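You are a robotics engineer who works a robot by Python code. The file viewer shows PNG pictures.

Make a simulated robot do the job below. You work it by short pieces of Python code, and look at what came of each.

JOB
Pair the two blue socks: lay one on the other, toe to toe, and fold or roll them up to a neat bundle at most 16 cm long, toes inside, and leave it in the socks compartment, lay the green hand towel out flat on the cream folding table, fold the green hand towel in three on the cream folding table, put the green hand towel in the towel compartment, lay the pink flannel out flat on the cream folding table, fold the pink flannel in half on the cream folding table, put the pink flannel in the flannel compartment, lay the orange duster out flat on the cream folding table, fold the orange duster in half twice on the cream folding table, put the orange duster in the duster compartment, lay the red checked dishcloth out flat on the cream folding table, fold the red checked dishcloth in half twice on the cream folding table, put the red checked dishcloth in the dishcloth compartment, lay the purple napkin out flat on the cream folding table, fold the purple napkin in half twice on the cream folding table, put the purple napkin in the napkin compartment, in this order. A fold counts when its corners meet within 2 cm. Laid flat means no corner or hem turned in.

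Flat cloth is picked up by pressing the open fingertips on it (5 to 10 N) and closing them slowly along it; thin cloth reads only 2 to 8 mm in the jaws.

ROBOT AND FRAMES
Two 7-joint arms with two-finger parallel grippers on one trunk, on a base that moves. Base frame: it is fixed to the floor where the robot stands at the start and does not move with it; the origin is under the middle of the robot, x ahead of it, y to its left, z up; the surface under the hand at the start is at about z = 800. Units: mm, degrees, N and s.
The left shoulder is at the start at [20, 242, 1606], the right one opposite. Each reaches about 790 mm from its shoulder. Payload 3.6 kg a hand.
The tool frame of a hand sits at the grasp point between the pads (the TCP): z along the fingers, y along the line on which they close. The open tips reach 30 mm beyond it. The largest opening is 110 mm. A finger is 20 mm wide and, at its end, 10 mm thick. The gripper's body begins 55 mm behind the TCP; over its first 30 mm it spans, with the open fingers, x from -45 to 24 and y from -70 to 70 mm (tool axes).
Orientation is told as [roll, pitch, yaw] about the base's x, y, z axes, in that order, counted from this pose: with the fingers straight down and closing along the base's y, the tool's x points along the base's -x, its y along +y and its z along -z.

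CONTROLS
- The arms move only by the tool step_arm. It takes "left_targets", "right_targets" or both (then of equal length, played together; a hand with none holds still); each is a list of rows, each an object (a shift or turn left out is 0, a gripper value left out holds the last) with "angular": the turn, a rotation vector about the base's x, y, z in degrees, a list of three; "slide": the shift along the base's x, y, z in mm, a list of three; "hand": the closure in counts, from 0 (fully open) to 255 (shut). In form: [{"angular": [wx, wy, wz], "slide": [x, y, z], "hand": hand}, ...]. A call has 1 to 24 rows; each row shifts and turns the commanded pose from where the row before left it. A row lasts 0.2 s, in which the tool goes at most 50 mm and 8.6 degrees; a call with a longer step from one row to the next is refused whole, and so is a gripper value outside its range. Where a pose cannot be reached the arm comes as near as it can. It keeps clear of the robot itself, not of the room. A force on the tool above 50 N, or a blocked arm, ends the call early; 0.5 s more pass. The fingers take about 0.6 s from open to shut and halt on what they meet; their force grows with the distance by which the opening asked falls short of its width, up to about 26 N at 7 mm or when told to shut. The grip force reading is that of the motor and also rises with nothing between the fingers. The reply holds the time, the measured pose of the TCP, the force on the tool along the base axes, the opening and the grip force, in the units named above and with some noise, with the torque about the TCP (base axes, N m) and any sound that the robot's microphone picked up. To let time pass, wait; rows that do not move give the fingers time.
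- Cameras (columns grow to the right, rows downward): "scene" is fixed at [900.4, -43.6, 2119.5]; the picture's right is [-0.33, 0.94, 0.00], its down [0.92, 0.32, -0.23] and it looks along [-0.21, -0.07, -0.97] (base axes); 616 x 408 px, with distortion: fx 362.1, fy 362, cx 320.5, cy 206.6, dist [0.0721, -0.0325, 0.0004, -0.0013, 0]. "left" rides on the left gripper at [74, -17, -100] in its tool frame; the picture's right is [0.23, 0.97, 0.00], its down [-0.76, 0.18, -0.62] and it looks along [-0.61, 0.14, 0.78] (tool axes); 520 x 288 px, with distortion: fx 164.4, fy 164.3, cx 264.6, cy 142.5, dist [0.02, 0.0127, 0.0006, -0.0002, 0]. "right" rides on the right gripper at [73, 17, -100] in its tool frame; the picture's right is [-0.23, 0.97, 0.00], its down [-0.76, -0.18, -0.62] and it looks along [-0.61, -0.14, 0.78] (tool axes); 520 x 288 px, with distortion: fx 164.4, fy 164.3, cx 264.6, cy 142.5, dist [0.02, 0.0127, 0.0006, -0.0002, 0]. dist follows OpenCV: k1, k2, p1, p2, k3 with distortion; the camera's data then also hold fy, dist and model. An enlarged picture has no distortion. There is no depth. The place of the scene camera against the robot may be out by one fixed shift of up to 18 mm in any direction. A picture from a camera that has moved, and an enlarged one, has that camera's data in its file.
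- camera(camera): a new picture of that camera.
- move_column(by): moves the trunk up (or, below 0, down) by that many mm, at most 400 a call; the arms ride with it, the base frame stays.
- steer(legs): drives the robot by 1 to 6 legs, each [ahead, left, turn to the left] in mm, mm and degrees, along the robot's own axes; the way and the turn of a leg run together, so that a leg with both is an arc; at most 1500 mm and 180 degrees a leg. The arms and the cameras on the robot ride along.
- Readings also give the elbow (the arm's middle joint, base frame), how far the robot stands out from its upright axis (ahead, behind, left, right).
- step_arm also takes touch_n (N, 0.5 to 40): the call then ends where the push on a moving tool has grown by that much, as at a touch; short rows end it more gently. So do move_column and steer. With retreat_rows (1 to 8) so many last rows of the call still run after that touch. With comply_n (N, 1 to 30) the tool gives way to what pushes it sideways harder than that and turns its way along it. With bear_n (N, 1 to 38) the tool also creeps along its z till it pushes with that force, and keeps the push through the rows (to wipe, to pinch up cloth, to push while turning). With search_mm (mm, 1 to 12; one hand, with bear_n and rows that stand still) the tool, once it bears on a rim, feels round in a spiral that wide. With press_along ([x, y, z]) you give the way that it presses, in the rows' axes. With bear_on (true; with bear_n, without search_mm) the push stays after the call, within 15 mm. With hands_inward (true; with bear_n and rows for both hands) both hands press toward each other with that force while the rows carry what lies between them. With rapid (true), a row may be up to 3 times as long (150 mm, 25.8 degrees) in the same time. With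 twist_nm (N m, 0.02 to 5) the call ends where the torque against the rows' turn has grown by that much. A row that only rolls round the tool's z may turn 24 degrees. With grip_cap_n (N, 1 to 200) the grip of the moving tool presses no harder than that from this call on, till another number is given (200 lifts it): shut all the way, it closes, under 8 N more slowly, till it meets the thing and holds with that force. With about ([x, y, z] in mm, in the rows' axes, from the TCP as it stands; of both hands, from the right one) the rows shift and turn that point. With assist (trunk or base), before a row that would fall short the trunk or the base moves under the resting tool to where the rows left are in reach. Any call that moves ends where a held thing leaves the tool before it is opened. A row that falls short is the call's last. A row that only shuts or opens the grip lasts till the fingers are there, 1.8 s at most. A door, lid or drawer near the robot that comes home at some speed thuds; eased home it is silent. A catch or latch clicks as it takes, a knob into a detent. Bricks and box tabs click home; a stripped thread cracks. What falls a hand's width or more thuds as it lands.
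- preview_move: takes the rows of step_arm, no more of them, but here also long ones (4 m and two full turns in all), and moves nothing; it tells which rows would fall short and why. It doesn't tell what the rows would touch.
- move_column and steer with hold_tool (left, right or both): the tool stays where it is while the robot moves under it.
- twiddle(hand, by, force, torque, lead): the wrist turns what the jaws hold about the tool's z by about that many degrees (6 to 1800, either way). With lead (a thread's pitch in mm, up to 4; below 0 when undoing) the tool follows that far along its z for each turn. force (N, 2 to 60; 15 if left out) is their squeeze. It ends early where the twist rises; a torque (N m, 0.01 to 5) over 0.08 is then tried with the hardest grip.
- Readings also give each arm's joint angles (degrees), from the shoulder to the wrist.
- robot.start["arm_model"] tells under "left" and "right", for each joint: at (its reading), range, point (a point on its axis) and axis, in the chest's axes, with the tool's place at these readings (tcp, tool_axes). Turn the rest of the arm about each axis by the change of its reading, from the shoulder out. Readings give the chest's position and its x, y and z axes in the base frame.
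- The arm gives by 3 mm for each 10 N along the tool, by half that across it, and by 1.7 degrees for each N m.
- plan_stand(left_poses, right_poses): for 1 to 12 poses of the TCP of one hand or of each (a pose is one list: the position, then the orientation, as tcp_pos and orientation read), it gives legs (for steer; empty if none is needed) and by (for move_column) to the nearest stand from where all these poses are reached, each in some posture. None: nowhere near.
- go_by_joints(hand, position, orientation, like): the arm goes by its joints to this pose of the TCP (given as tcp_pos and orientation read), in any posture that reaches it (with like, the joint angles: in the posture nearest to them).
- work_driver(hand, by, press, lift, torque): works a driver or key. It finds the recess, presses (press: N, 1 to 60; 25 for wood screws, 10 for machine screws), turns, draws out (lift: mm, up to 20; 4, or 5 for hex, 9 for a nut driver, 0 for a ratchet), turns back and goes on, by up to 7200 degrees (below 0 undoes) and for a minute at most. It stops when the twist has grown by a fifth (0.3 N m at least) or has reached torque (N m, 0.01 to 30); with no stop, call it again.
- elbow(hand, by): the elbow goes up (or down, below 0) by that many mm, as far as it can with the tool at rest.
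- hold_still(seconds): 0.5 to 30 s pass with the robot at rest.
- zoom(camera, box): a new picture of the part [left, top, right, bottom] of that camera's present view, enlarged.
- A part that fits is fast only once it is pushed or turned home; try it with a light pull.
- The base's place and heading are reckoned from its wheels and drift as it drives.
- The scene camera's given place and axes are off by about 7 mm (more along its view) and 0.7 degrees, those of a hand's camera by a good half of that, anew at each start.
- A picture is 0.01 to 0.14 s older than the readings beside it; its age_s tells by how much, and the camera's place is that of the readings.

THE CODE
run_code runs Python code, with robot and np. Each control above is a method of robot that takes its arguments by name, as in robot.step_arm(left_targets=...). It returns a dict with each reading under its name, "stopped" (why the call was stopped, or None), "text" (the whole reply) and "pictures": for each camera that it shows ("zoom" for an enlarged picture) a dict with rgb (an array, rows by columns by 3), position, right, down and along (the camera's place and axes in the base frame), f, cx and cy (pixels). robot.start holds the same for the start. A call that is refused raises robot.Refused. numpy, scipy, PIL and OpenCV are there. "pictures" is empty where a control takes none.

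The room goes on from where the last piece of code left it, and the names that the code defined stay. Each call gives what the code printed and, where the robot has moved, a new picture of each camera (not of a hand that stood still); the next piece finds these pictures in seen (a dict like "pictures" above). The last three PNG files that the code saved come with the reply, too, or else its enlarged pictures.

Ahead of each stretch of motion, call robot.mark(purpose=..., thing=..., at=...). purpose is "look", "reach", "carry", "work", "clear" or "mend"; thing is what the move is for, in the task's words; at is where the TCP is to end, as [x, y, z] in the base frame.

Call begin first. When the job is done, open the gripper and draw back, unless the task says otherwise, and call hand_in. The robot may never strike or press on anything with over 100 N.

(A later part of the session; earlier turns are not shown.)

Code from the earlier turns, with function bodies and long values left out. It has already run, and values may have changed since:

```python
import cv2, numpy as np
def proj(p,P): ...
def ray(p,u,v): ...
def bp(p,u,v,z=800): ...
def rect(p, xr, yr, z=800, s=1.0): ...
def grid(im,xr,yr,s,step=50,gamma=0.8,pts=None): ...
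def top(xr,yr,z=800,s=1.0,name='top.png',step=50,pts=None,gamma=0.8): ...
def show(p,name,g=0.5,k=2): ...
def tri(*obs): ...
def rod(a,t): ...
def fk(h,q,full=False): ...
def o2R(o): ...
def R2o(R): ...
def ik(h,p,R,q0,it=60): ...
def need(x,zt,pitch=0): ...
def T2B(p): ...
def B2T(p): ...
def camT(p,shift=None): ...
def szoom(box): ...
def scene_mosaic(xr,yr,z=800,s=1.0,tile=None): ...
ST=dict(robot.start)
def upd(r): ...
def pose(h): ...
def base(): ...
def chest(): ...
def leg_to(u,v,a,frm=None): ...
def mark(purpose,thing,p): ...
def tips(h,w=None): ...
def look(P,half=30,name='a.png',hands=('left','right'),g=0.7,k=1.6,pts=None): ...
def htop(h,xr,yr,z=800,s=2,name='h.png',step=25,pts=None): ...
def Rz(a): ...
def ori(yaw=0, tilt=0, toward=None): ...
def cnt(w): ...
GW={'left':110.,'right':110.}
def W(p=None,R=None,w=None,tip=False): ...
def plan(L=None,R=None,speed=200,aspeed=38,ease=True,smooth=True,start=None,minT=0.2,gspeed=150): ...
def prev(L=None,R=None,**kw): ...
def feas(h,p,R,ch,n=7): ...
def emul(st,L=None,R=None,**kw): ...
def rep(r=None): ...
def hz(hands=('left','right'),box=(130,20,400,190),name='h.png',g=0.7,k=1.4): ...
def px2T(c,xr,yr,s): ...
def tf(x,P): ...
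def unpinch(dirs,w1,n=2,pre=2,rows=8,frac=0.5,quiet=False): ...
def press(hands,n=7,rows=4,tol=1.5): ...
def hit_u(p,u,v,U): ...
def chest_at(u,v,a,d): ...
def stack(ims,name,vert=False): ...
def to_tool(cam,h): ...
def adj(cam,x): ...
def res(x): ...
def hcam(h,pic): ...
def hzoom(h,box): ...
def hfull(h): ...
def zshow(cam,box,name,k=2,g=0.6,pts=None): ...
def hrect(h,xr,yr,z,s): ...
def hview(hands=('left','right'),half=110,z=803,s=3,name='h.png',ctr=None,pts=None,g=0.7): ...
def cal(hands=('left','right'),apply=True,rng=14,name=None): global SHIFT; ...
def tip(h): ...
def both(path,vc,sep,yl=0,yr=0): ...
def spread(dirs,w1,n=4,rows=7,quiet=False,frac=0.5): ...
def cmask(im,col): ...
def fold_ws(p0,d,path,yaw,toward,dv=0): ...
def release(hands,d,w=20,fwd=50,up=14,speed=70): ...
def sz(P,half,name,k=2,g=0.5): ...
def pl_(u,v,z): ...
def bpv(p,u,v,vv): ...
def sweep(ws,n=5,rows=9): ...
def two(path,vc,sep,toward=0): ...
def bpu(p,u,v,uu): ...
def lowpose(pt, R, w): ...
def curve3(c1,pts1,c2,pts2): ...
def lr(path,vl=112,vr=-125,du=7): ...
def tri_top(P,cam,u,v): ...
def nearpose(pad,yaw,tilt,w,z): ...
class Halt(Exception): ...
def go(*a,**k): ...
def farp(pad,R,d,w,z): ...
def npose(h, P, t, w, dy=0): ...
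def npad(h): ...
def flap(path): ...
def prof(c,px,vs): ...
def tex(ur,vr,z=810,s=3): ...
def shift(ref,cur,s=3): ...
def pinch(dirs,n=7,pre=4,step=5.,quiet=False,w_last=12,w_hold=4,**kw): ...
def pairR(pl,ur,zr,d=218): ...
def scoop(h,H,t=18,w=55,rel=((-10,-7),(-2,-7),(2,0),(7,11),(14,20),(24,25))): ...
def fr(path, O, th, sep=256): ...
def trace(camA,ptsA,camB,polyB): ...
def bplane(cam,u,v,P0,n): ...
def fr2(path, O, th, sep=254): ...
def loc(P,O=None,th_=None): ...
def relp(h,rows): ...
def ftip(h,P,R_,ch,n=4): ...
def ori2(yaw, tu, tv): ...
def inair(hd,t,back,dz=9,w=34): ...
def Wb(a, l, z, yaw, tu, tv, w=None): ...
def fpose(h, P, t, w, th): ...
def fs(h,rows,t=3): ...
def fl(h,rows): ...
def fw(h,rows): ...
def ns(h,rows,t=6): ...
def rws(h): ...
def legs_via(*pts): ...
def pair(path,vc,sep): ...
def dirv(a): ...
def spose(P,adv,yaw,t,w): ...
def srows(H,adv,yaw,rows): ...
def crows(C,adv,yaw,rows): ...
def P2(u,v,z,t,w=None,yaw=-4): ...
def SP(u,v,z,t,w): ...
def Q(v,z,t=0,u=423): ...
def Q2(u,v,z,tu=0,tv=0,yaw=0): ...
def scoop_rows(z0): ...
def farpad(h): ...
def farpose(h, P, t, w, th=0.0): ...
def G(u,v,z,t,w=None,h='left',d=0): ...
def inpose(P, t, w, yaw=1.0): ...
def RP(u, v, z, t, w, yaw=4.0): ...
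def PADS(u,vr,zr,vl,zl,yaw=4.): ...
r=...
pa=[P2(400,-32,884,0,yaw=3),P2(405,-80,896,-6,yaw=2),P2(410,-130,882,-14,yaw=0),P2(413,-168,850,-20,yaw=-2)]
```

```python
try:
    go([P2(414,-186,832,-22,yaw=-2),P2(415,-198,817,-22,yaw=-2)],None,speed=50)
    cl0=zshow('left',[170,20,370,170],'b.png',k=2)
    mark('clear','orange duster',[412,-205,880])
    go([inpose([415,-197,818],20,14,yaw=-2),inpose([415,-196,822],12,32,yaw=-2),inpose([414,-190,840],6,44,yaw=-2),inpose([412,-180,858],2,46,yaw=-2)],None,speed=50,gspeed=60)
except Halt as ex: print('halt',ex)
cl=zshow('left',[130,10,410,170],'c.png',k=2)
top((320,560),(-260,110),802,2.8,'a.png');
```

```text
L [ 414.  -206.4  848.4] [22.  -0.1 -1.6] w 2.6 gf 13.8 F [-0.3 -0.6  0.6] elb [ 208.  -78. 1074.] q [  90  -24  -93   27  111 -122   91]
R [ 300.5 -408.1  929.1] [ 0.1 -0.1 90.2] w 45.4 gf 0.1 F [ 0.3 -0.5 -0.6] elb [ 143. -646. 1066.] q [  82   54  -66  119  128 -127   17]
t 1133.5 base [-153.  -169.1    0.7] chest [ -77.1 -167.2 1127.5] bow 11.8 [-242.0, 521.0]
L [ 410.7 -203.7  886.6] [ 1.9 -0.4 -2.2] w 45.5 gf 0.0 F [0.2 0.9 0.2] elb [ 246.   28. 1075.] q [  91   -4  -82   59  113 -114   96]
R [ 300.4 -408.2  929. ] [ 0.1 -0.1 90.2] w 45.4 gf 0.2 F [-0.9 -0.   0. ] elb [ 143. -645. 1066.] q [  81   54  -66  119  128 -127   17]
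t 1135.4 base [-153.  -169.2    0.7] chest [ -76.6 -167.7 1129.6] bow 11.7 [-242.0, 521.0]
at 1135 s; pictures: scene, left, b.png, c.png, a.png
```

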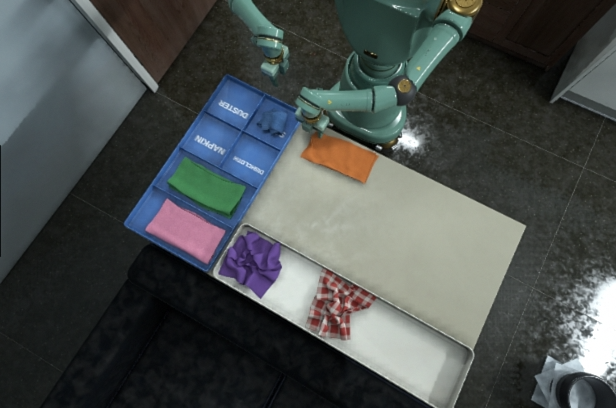

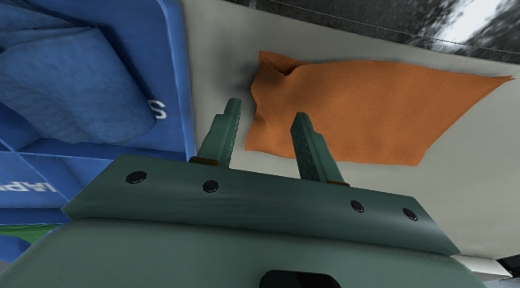

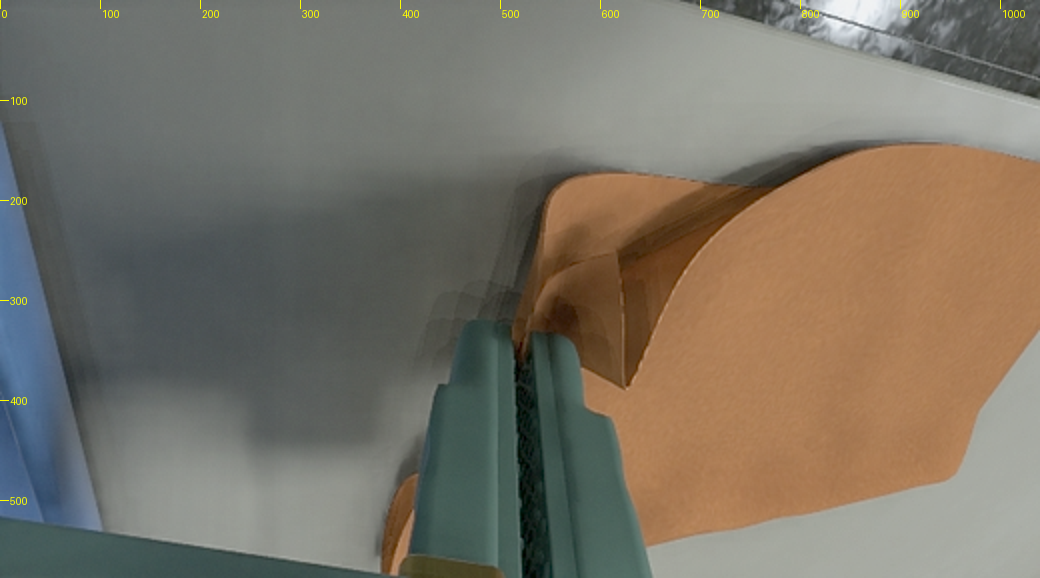

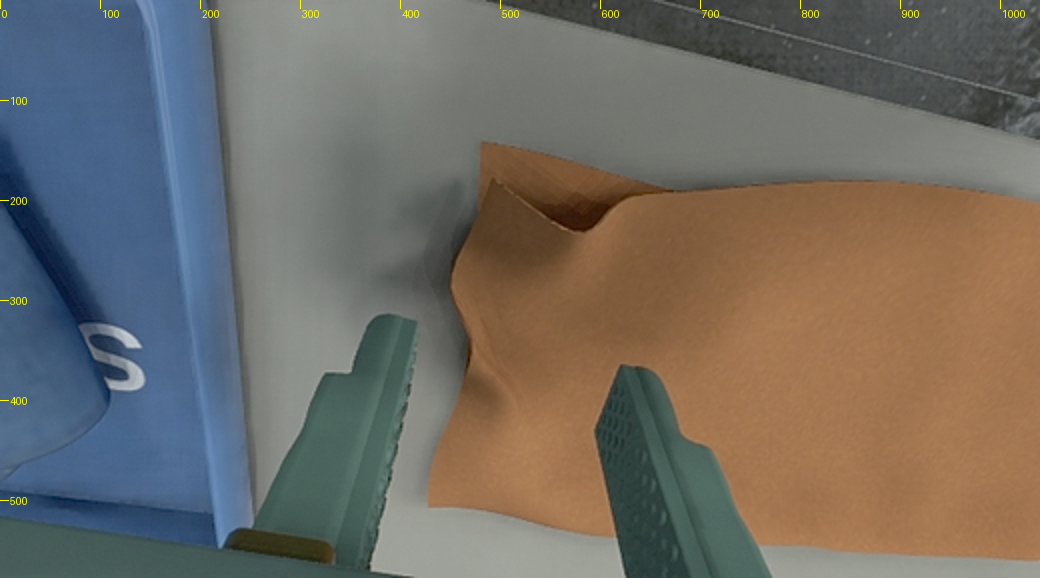

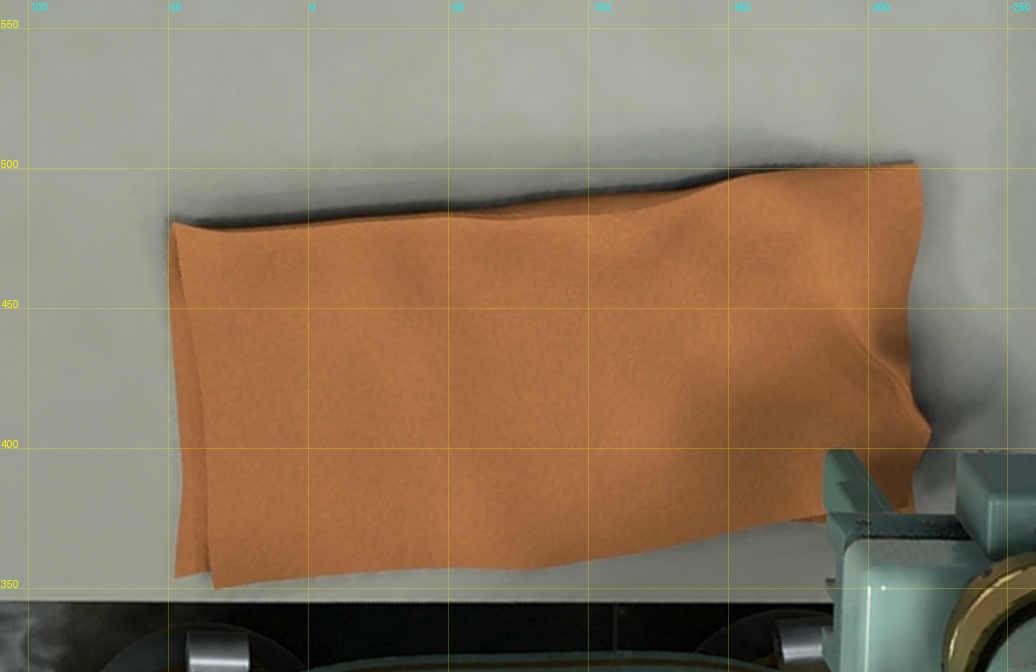

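```python
print(bp(cl,482,142,803),bp(cl,494,180,808),bp(cl,428,506,807),bp(cl,452,285,808),bp(cl,580,232,818))
H2=np.array([391,46,0.]);adv=-89.;yw=1.
path=srows(H2,adv,yw,[(-6,850,58,2),(-6,801,58,2),(48,802,4,2)])+[P2(392,-10,840,0,yaw=1),P2(396,-40,868,-6,yaw=2),P2(404,-84,878,-16,yaw=3),P2(412,-122,866,-30,yaw=4),P2(416,-146,848,-40,yaw=5),P2(419,-170,823,-48,yaw=6),P2(419,-190,823,-10,50,yaw=6)]
for b in ((-153,-260),(-153,-290),(-153,-320),(-130,-300),(-153,-350)):
    print(b,emul((*b,0.7,480),path,None),'|',emul((*b,0.4,480),[G(400,-175,860,10),G(320,-175,850,55),G(320,-175,800,55),G(340,-175,808,55),G(400,-175,960,30)],None))
```

```text
[ 372.8 -215.9  803. ] [ 380.  -211.5  808. ] [ 498.3 -215.8  807. ] [ 409.9 -218.5  808. ] [ 386.1 -187.8  818. ]
(-153, -260) ok | ok
(-153, -290) ok | ok
(-153, -320) ok | ok
(-130, -300) ok | ok
(-153, -350) ok | ok
at 1135 s; pictures: scene
```

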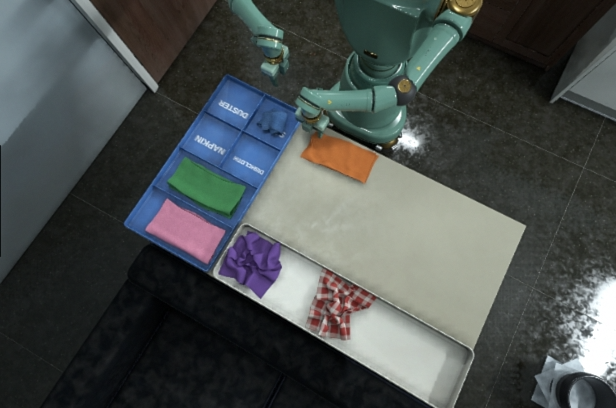

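```python
mark('reach','orange duster',[391,23,845])
go([W([400,-90,866],ori(0,0),54,tip=True)]+srows(H2,adv,yw,[(-6,846,58,2),(-6,824,58,2)]),None,speed=200,quiet=True)
r=upd(robot.steer(legs=[leg_to(-153,-290,0.7,frm=base())],hold_tool='left'));rep(r)
T=tips('left').reshape(-1,3).copy();T[:,2]=803
cl=zshow('left',[150,10,390,170],'c.png',k=2,pts=list(T))
top((320,560),(-260,110),802,2.8,'a.png');print(tips('left')[:,:2].mean(1))
```

```text
L [392.3  21.7 853.9] [-1.9  0.5  1.1] w 57.5 gf 0.1 F [-0.1  1.4  0.2] elb [ 148.  173. 1052.] q [  80   50  -72   89  113 -109   72]
R [ 299.7 -532.6  929.6] [ 0.1 -0.1 90.1] w 45.4 gf 0.0 F [ 0.1  0.5 -0.5] elb [ 142. -769. 1067.] q [  81   54  -66  119  128 -127   17]
t 1140.5 base [-149.8 -290.2    0.7] chest [ -78.2 -292.  1129.7] bow 11.8 [-243.0, 520.0]
[[392.6  -8.  824.9]
 [391.5  49.4 823. ]]
at 1141 s; pictures: scene, right, left, c.png, a.png
```

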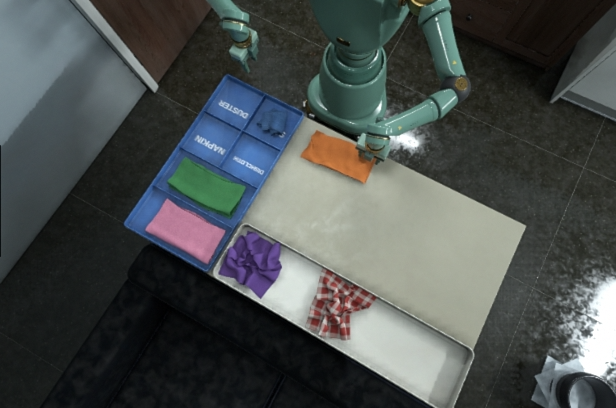

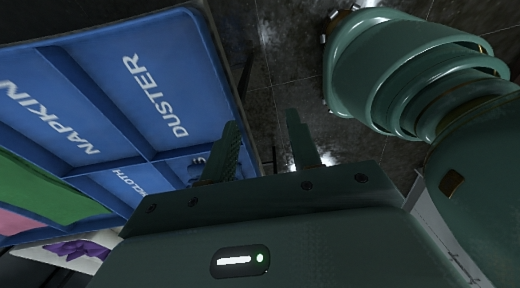

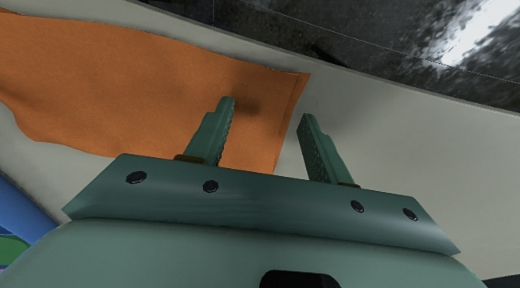

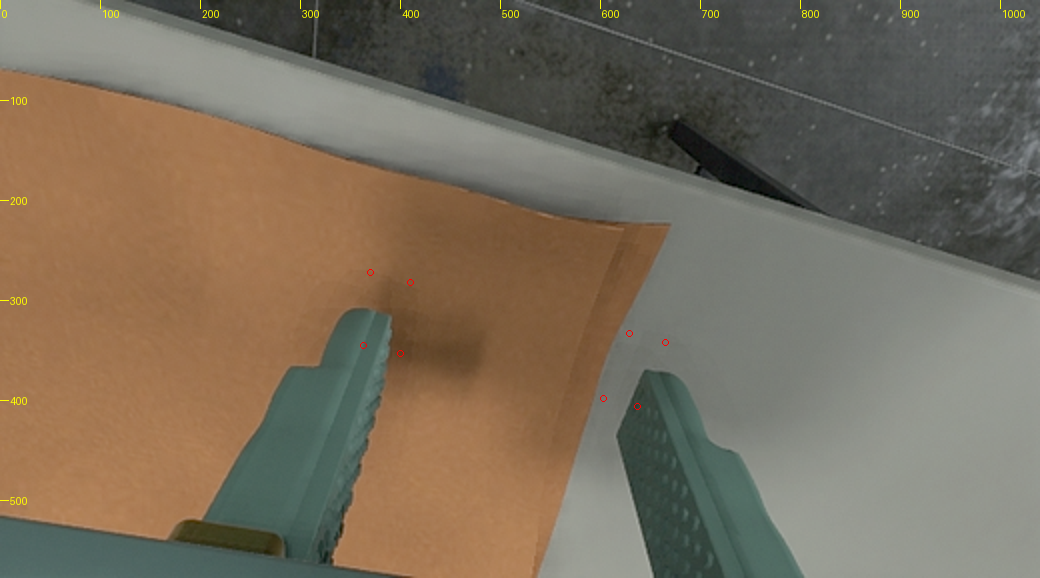

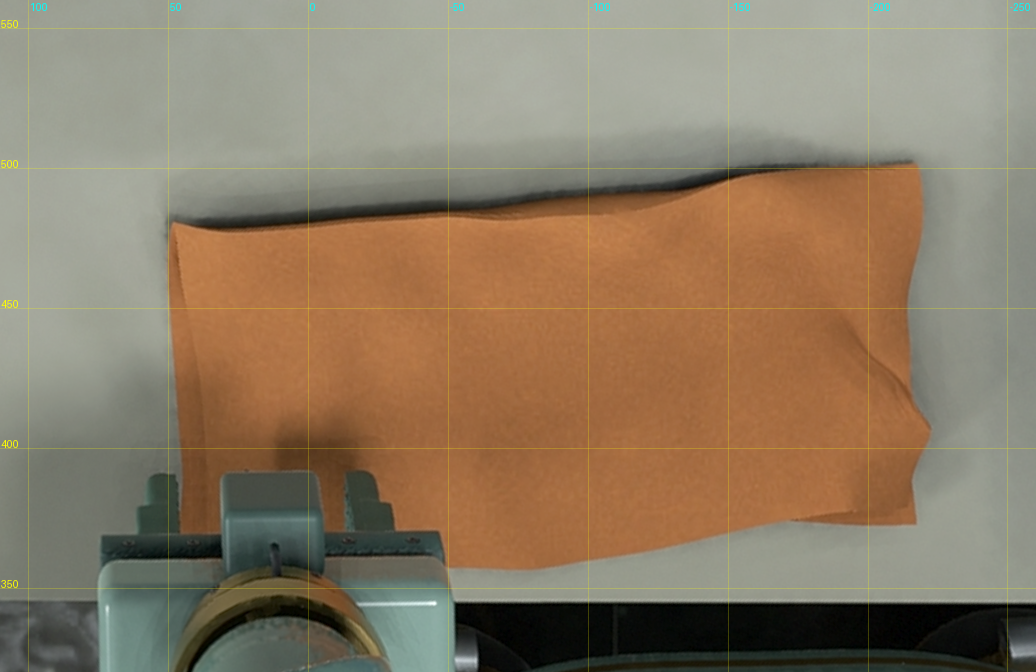

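```python
print([bp(cl,*p,z).round(1) for p,z in (((670,224),803),((624,229),807),((615,335),803),((594,400),803),((565,385),807))])
H2=np.array([392,47.5,0.])
mark('work','orange duster',[392,-2,833])
go(srows(H2,adv,yw,[(-6.5,810,58,2),(-6.5,803,58,2)]),None,speed=50,quiet=True)
r=press(['left'],n=4,rows=3);print(tips('left')[:,:2].mean(1),B2T(ST['left_contact_force']))
r=pinch({'left':dirv(adv)},n=4,pre=0,step=6)
cl0=zshow('left',[170,20,370,160],'b.png',k=2,g=0.5)
GW['left']=0
p=tip('left');print(p)
try: go([W(p+[0,-1,16],ori(1,1,-89),tip=True),W(p+[0.5,-7,34],ori(1,0),tip=True)],None,speed=45)
except Halt as ex: print('halt',ex)
cl=zshow('left',[170,20,370,160],'c.png',k=2,g=0.5)
sz([410,0,820],24,'a.png');
```

```text
[array([353.5,  48.3, 803. ]), array([356.4,  37.5, 807. ]), array([382.7,  45.8, 803. ]), array([402.6,  47.1, 803. ]), array([398.1,  36.9, 807. ])]
[[393.8  -4.6 802.5]
 [392.8  52.8 800.6]] [ 3.1 -0.1  3.5]
L [392.6  -0.2 830.5] [-2.1  0.1  1.4] w 11.8 gf 25.8 F [0.7 1.3 4.3] elb [ 149.  166. 1039.] q [  77   48  -73   89  109 -105   73]
R [ 299.6 -532.2  929.6] [ 0.1  0.  90.1] w 45.4 gf 0.0 F [-0.1 -0.7 -0.4] elb [ 140. -769. 1065.] q [  81   54  -66  119  128 -127   17]
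t 1144.8 base [-149.7 -290.     0.7] chest [ -78.3 -291.6 1129.7] bow 11.8 [-243.0, 520.0]
[392.5  -1.3 800.5]
L [392.8  -8.8 863.4] [-0.1  0.2  0.7] w 11.5 gf 25.8 F [ 0.3 -0.4 -0.8] elb [ 158.  160. 1054.] q [  82   47  -74   91  113 -111   79]
R [ 299.7 -532.2  929.6] [ 0.1  0.  90.1] w 45.4 gf 0.0 F [0.1 0.4 0.6] elb [ 140. -769. 1065.] q [  81   54  -66  119  128 -127   17]
t 1146.1 base [-149.7 -290.     0.7] chest [ -78.1 -291.5 1129.7] bow 11.8 [-243.0, 520.0]
at 1146 s; pictures: scene, left, b.png, c.png, a.png
```

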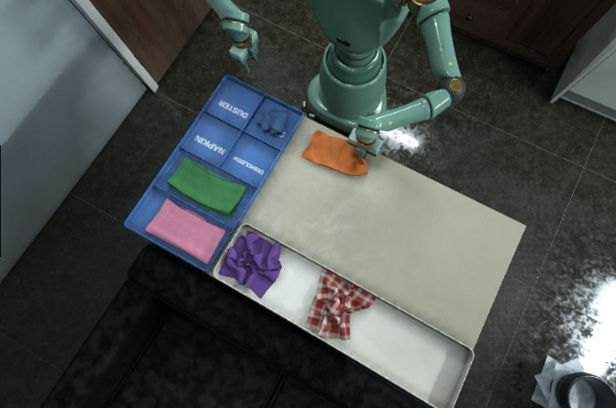

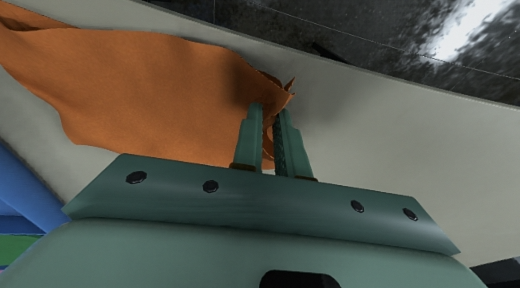

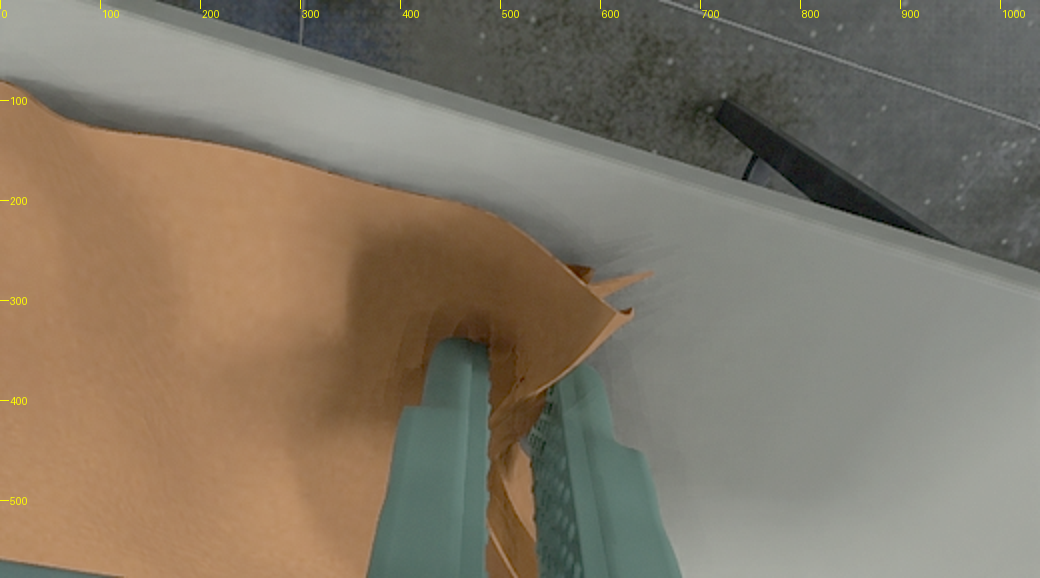

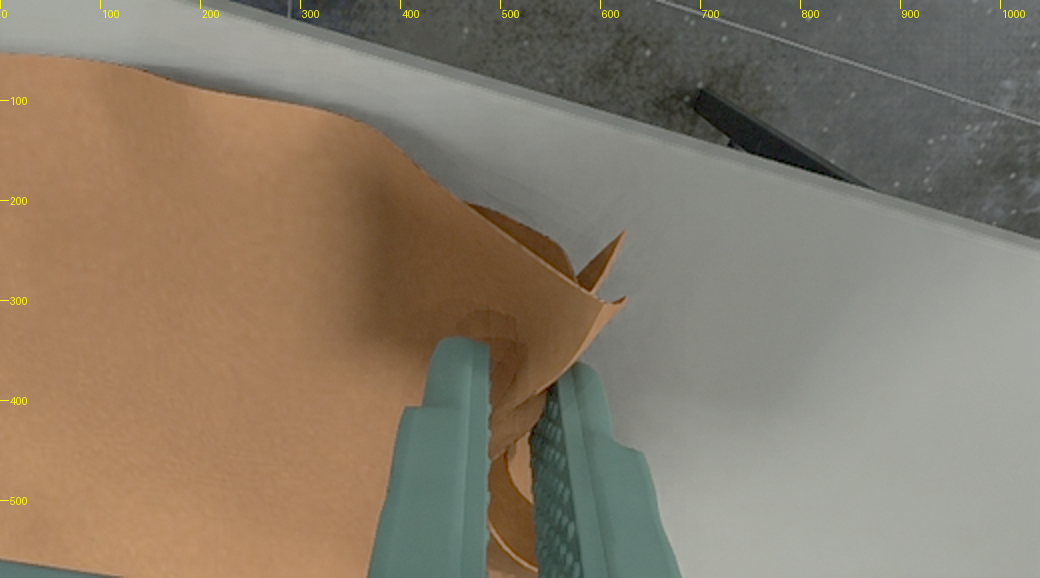

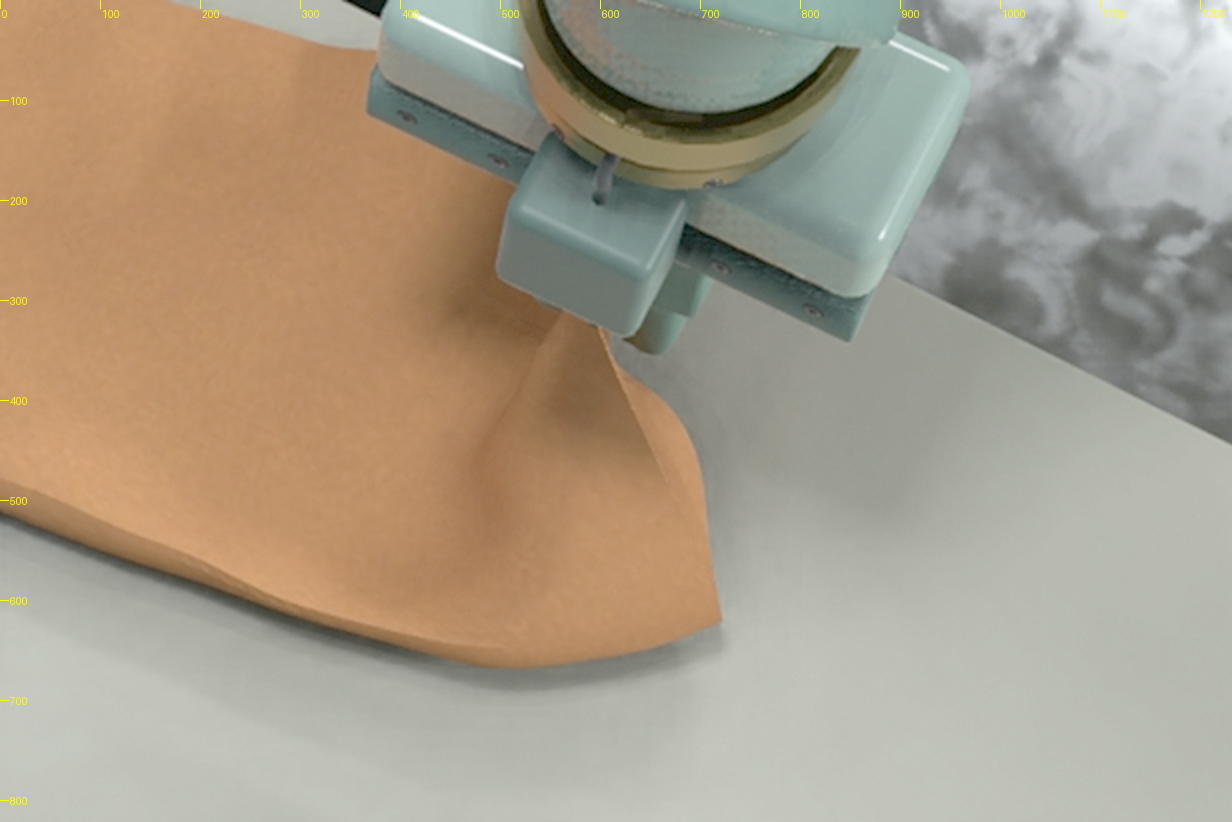

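```python
pa=[P2(396,-40,868,-6,yaw=2),P2(403,-84,880,-16,yaw=3),P2(409,-122,868,-30,yaw=4),P2(412,-146,850,-40,yaw=5)]
print(prev(pa+[P2(414,-166,825,-50,yaw=6)],None)[1][:300])
mark('work','orange duster',[412,-165,873])
try: go(pa,None,speed=75)
except Halt as ex: print('halt',ex)
cl=zshow('left',[130,10,410,170],'c.png',k=2)
top((320,540),(-270,30),803,3.3,'a.png');cs=sz([420,-150,830],28,'b.png');
```

```text
every row is in reach
L [ 414.1 -164.8  874.3] [40.2 -0.2  4.8] w 11.4 gf 25.6 F [ 0.2 -0.2  0.2] elb [ 248.  -71. 1099.] q [  99    1 -108   59  132 -140  116]
R [ 299.9 -532.3  929.6] [ 0.1  0.  90.1] w 45.4 gf 0.1 F [-0.9 -0.   0.6] elb [ 140. -769. 1065.] q [  81   54  -66  119  128 -127   17]
t 1149.3 base [-149.7 -290.     0.7] chest [ -78.  -291.7 1129.7] bow 11.8 [-243.0, 520.0]
at 1150 s; pictures: scene, left, c.png, a.png, b.png
```

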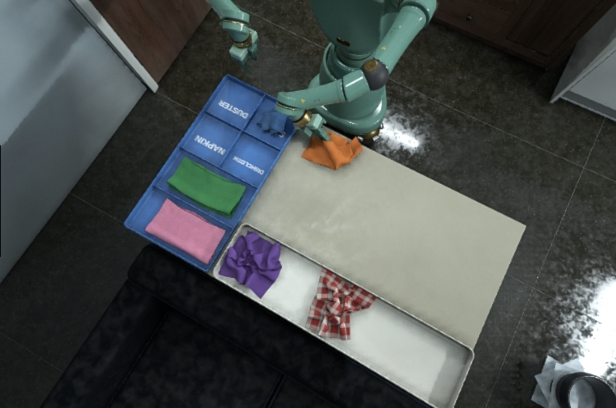

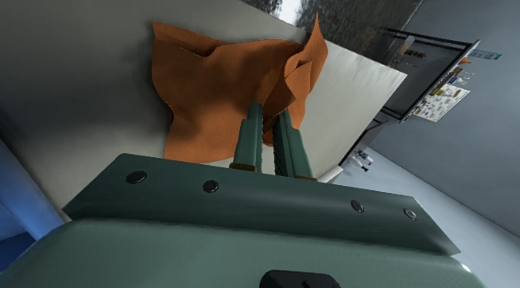

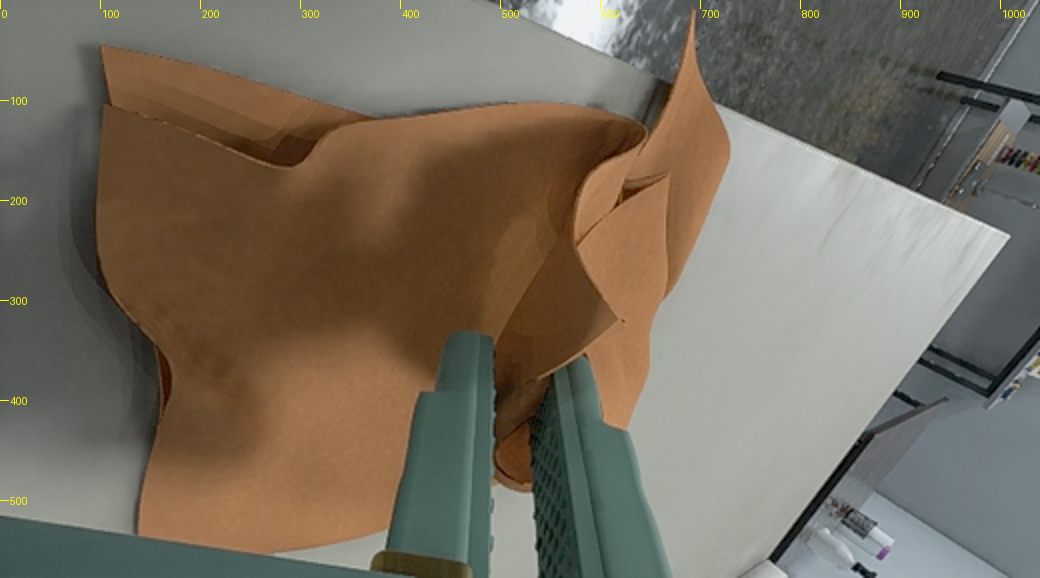

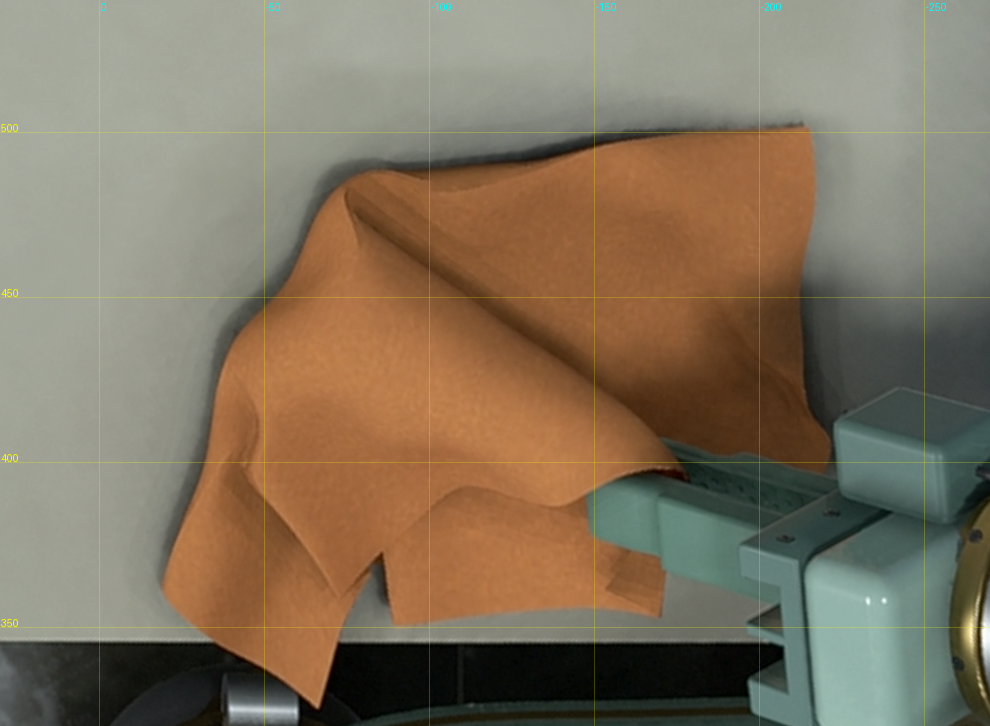

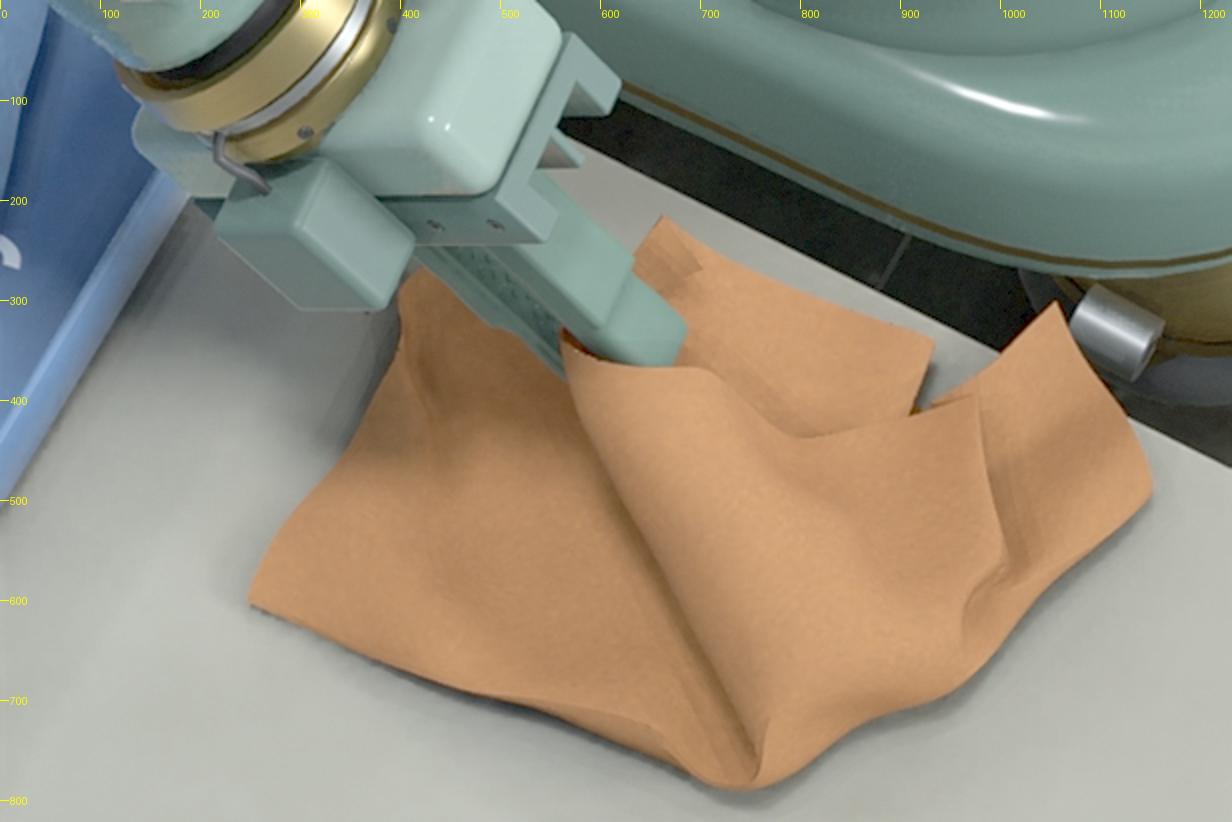

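```python
cl=zshow('left',[240,0,350,150],'c.png',k=3,g=0.55)
cs=sz([380,-70,815],16,'b.png',g=0.7)
```

```text
at 1150 s; pictures: c.png, b.png
```

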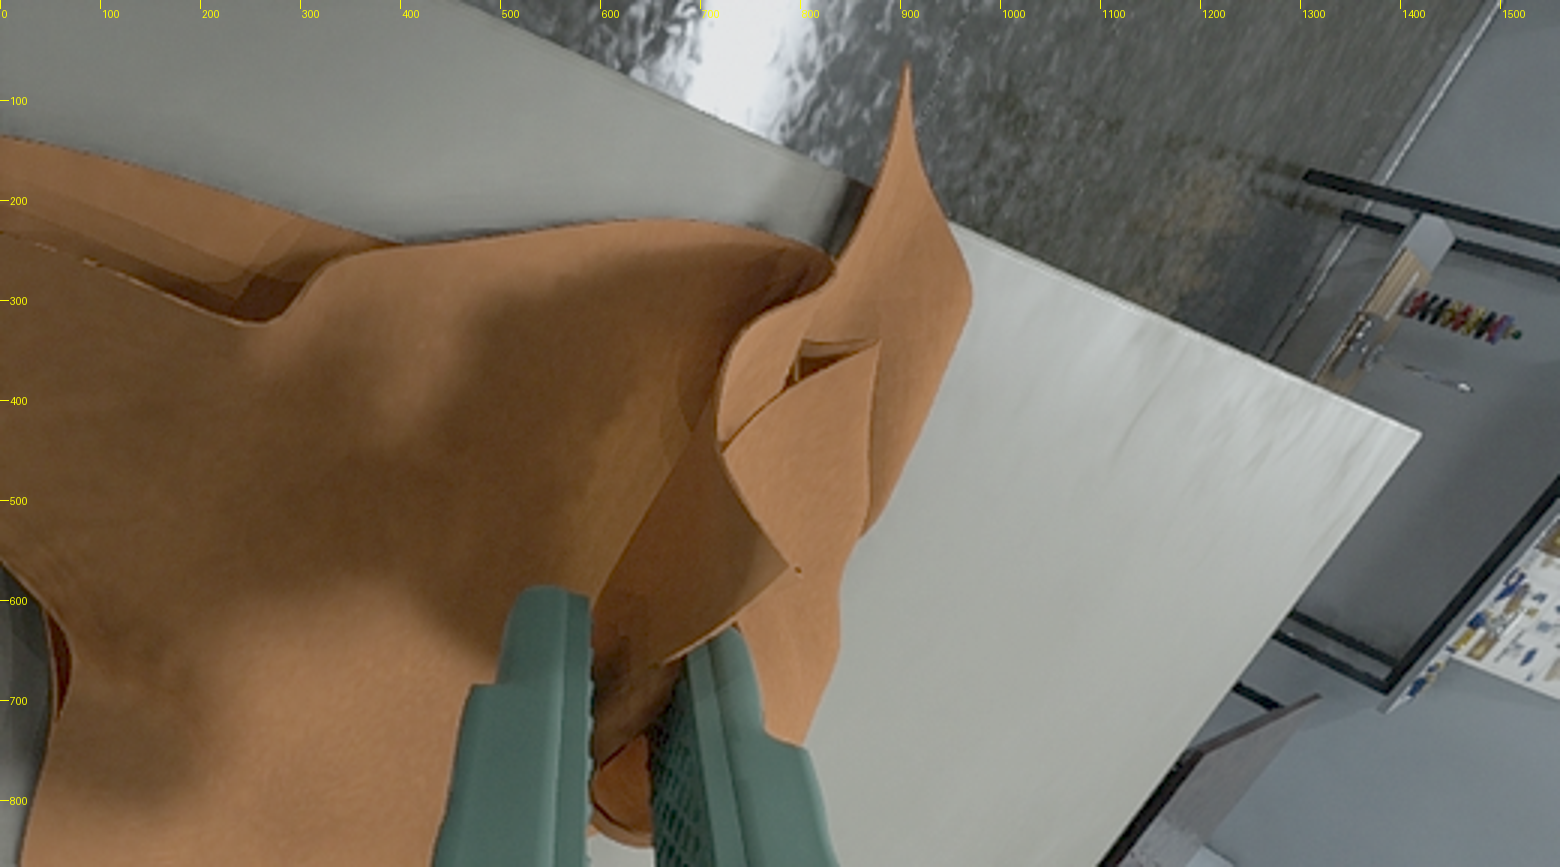

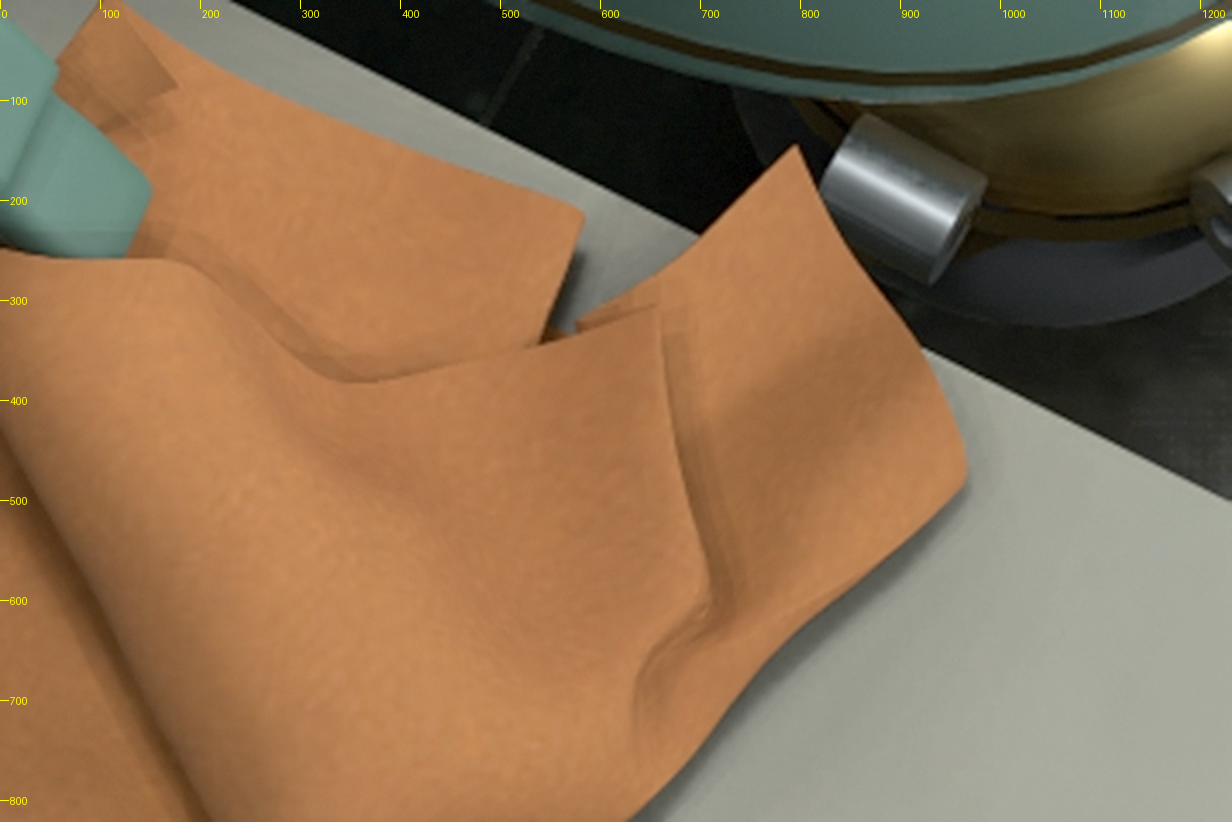

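```python
mark('mend','orange duster',[470,-150,1230])
GW['left']=0
Lp=[W([418,-135,920],ori(0,25,90),tip=True),W([440,-135,1040],ori(-35,5,90),tip=True),W([465,-145,1150],ori(-75,6,-90),tip=True),W([470,-150,1200],ori(-90,10,-90),tip=True)]
Rp=[W([310,-530,940],ori(75,5,90),tip=True),W([350,-510,1000],ori(40,15,90),tip=True),W([400,-480,1050],ori(10,25,90),30,tip=True),W([415,-470,1060],ori(0,25,90),30,tip=True)]
print(prev(Lp,Rp)[1][:300])
try: go(Lp,Rp,speed=130,aspeed=40)
except Halt as ex: print('halt',ex)
upd(robot.hold_still(seconds=1.5))
cr=zshow('right',[260,0,520,288],'b.png',k=2)
cl=zshow('left',[100,0,420,190],'c.png',k=2)
cs=sz([470,-150,1000],55,'a.png');
```

```text
left hand would fall short: row 16 (row 16: joint 6 at its end (1 is at the shoulder); short by 10.0 mm and 3.0 degrees; the last pose is in reach with the trunk moved by 50.0 mm; with assist the robot looks for a place from which the rows are in reach)
Traceback (most recent call last):
  File "code528", line 6, in <module>
    try: go(Lp,Rp,speed=130,aspeed=40)
         ~~^^^^^^^^^^^^^^^^^^^^^^^^^^^
  File "code160", line 4, in go
    r=_go(*a,**k)
  File "code11", line 66, in go
    if 'every row is in reach' not in t or 'short' in t: raise RuntimeError('not moved: '+t)
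                                                         ^^^^^^^^^^^^^^^^^^^^^^^^^^^^^^^^^^^
RuntimeError: not moved: left hand would fall short: row 17 (row 17: joint 6 at its end (1 is at the shoulder); short by 11.0 mm and 3.0 degrees; the last pose is in reach with the trunk moved by 50.0 mm; with assist the robot looks for a place from which the rows are in reach)
at 1150 s; pictures: scene
```

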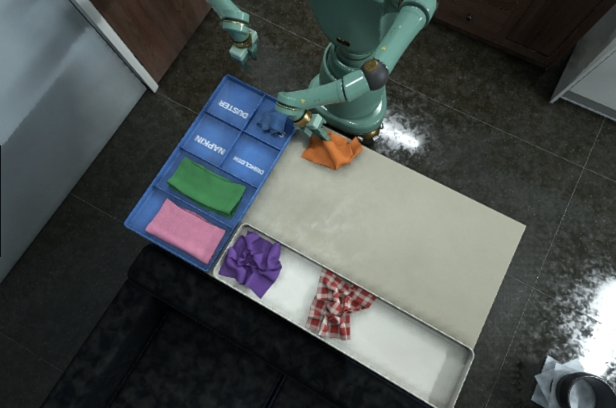

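```python
Lp=[W([418,-135,920],ori(0,25,90),tip=True),W([445,-135,1040],ori2(-35,8,3),tip=True),W([475,-145,1150],ori2(-75,15,-4),tip=True),W([485,-150,1195],ori2(-90,18,-6),tip=True)]
print(prev(Lp,Rp)[1][:300])
try: go(Lp,Rp,speed=130,aspeed=40)
except Halt as ex: print('halt',ex)
upd(robot.hold_still(seconds=1.5))
cr=zshow('right',[260,0,520,288],'b.png',k=2)
cl=zshow('left',[100,0,420,190],'c.png',k=2)
cs=sz([485,-150,1000],55,'a.png');
```

```text
every row is in reach
L [ 476.3 -147.8 1222.5] [ 17.7  -5.6 -90.9] w 11.5 gf 25.5 F [ 0.4 -0.4 -0.9] elb [ 234.    3. 1229.] q [ 117   14  -57   55  131 -145    6]
R [ 414.1 -482.9 1086. ] [25.  -0.1 -0.2] w 30.4 gf 0.0 F [-0.2 -0.5  0.3] elb [ 191. -722. 1165.] q [ 108   43  -76   83  148 -112   82]
t 1153.7 base [-149.7 -290.     0.7] chest [ -78.8 -291.7 1131.4] bow 11.6 [-243.0, 520.0]
at 1155 s; pictures: scene, right, left, b.png, c.png, a.png
```

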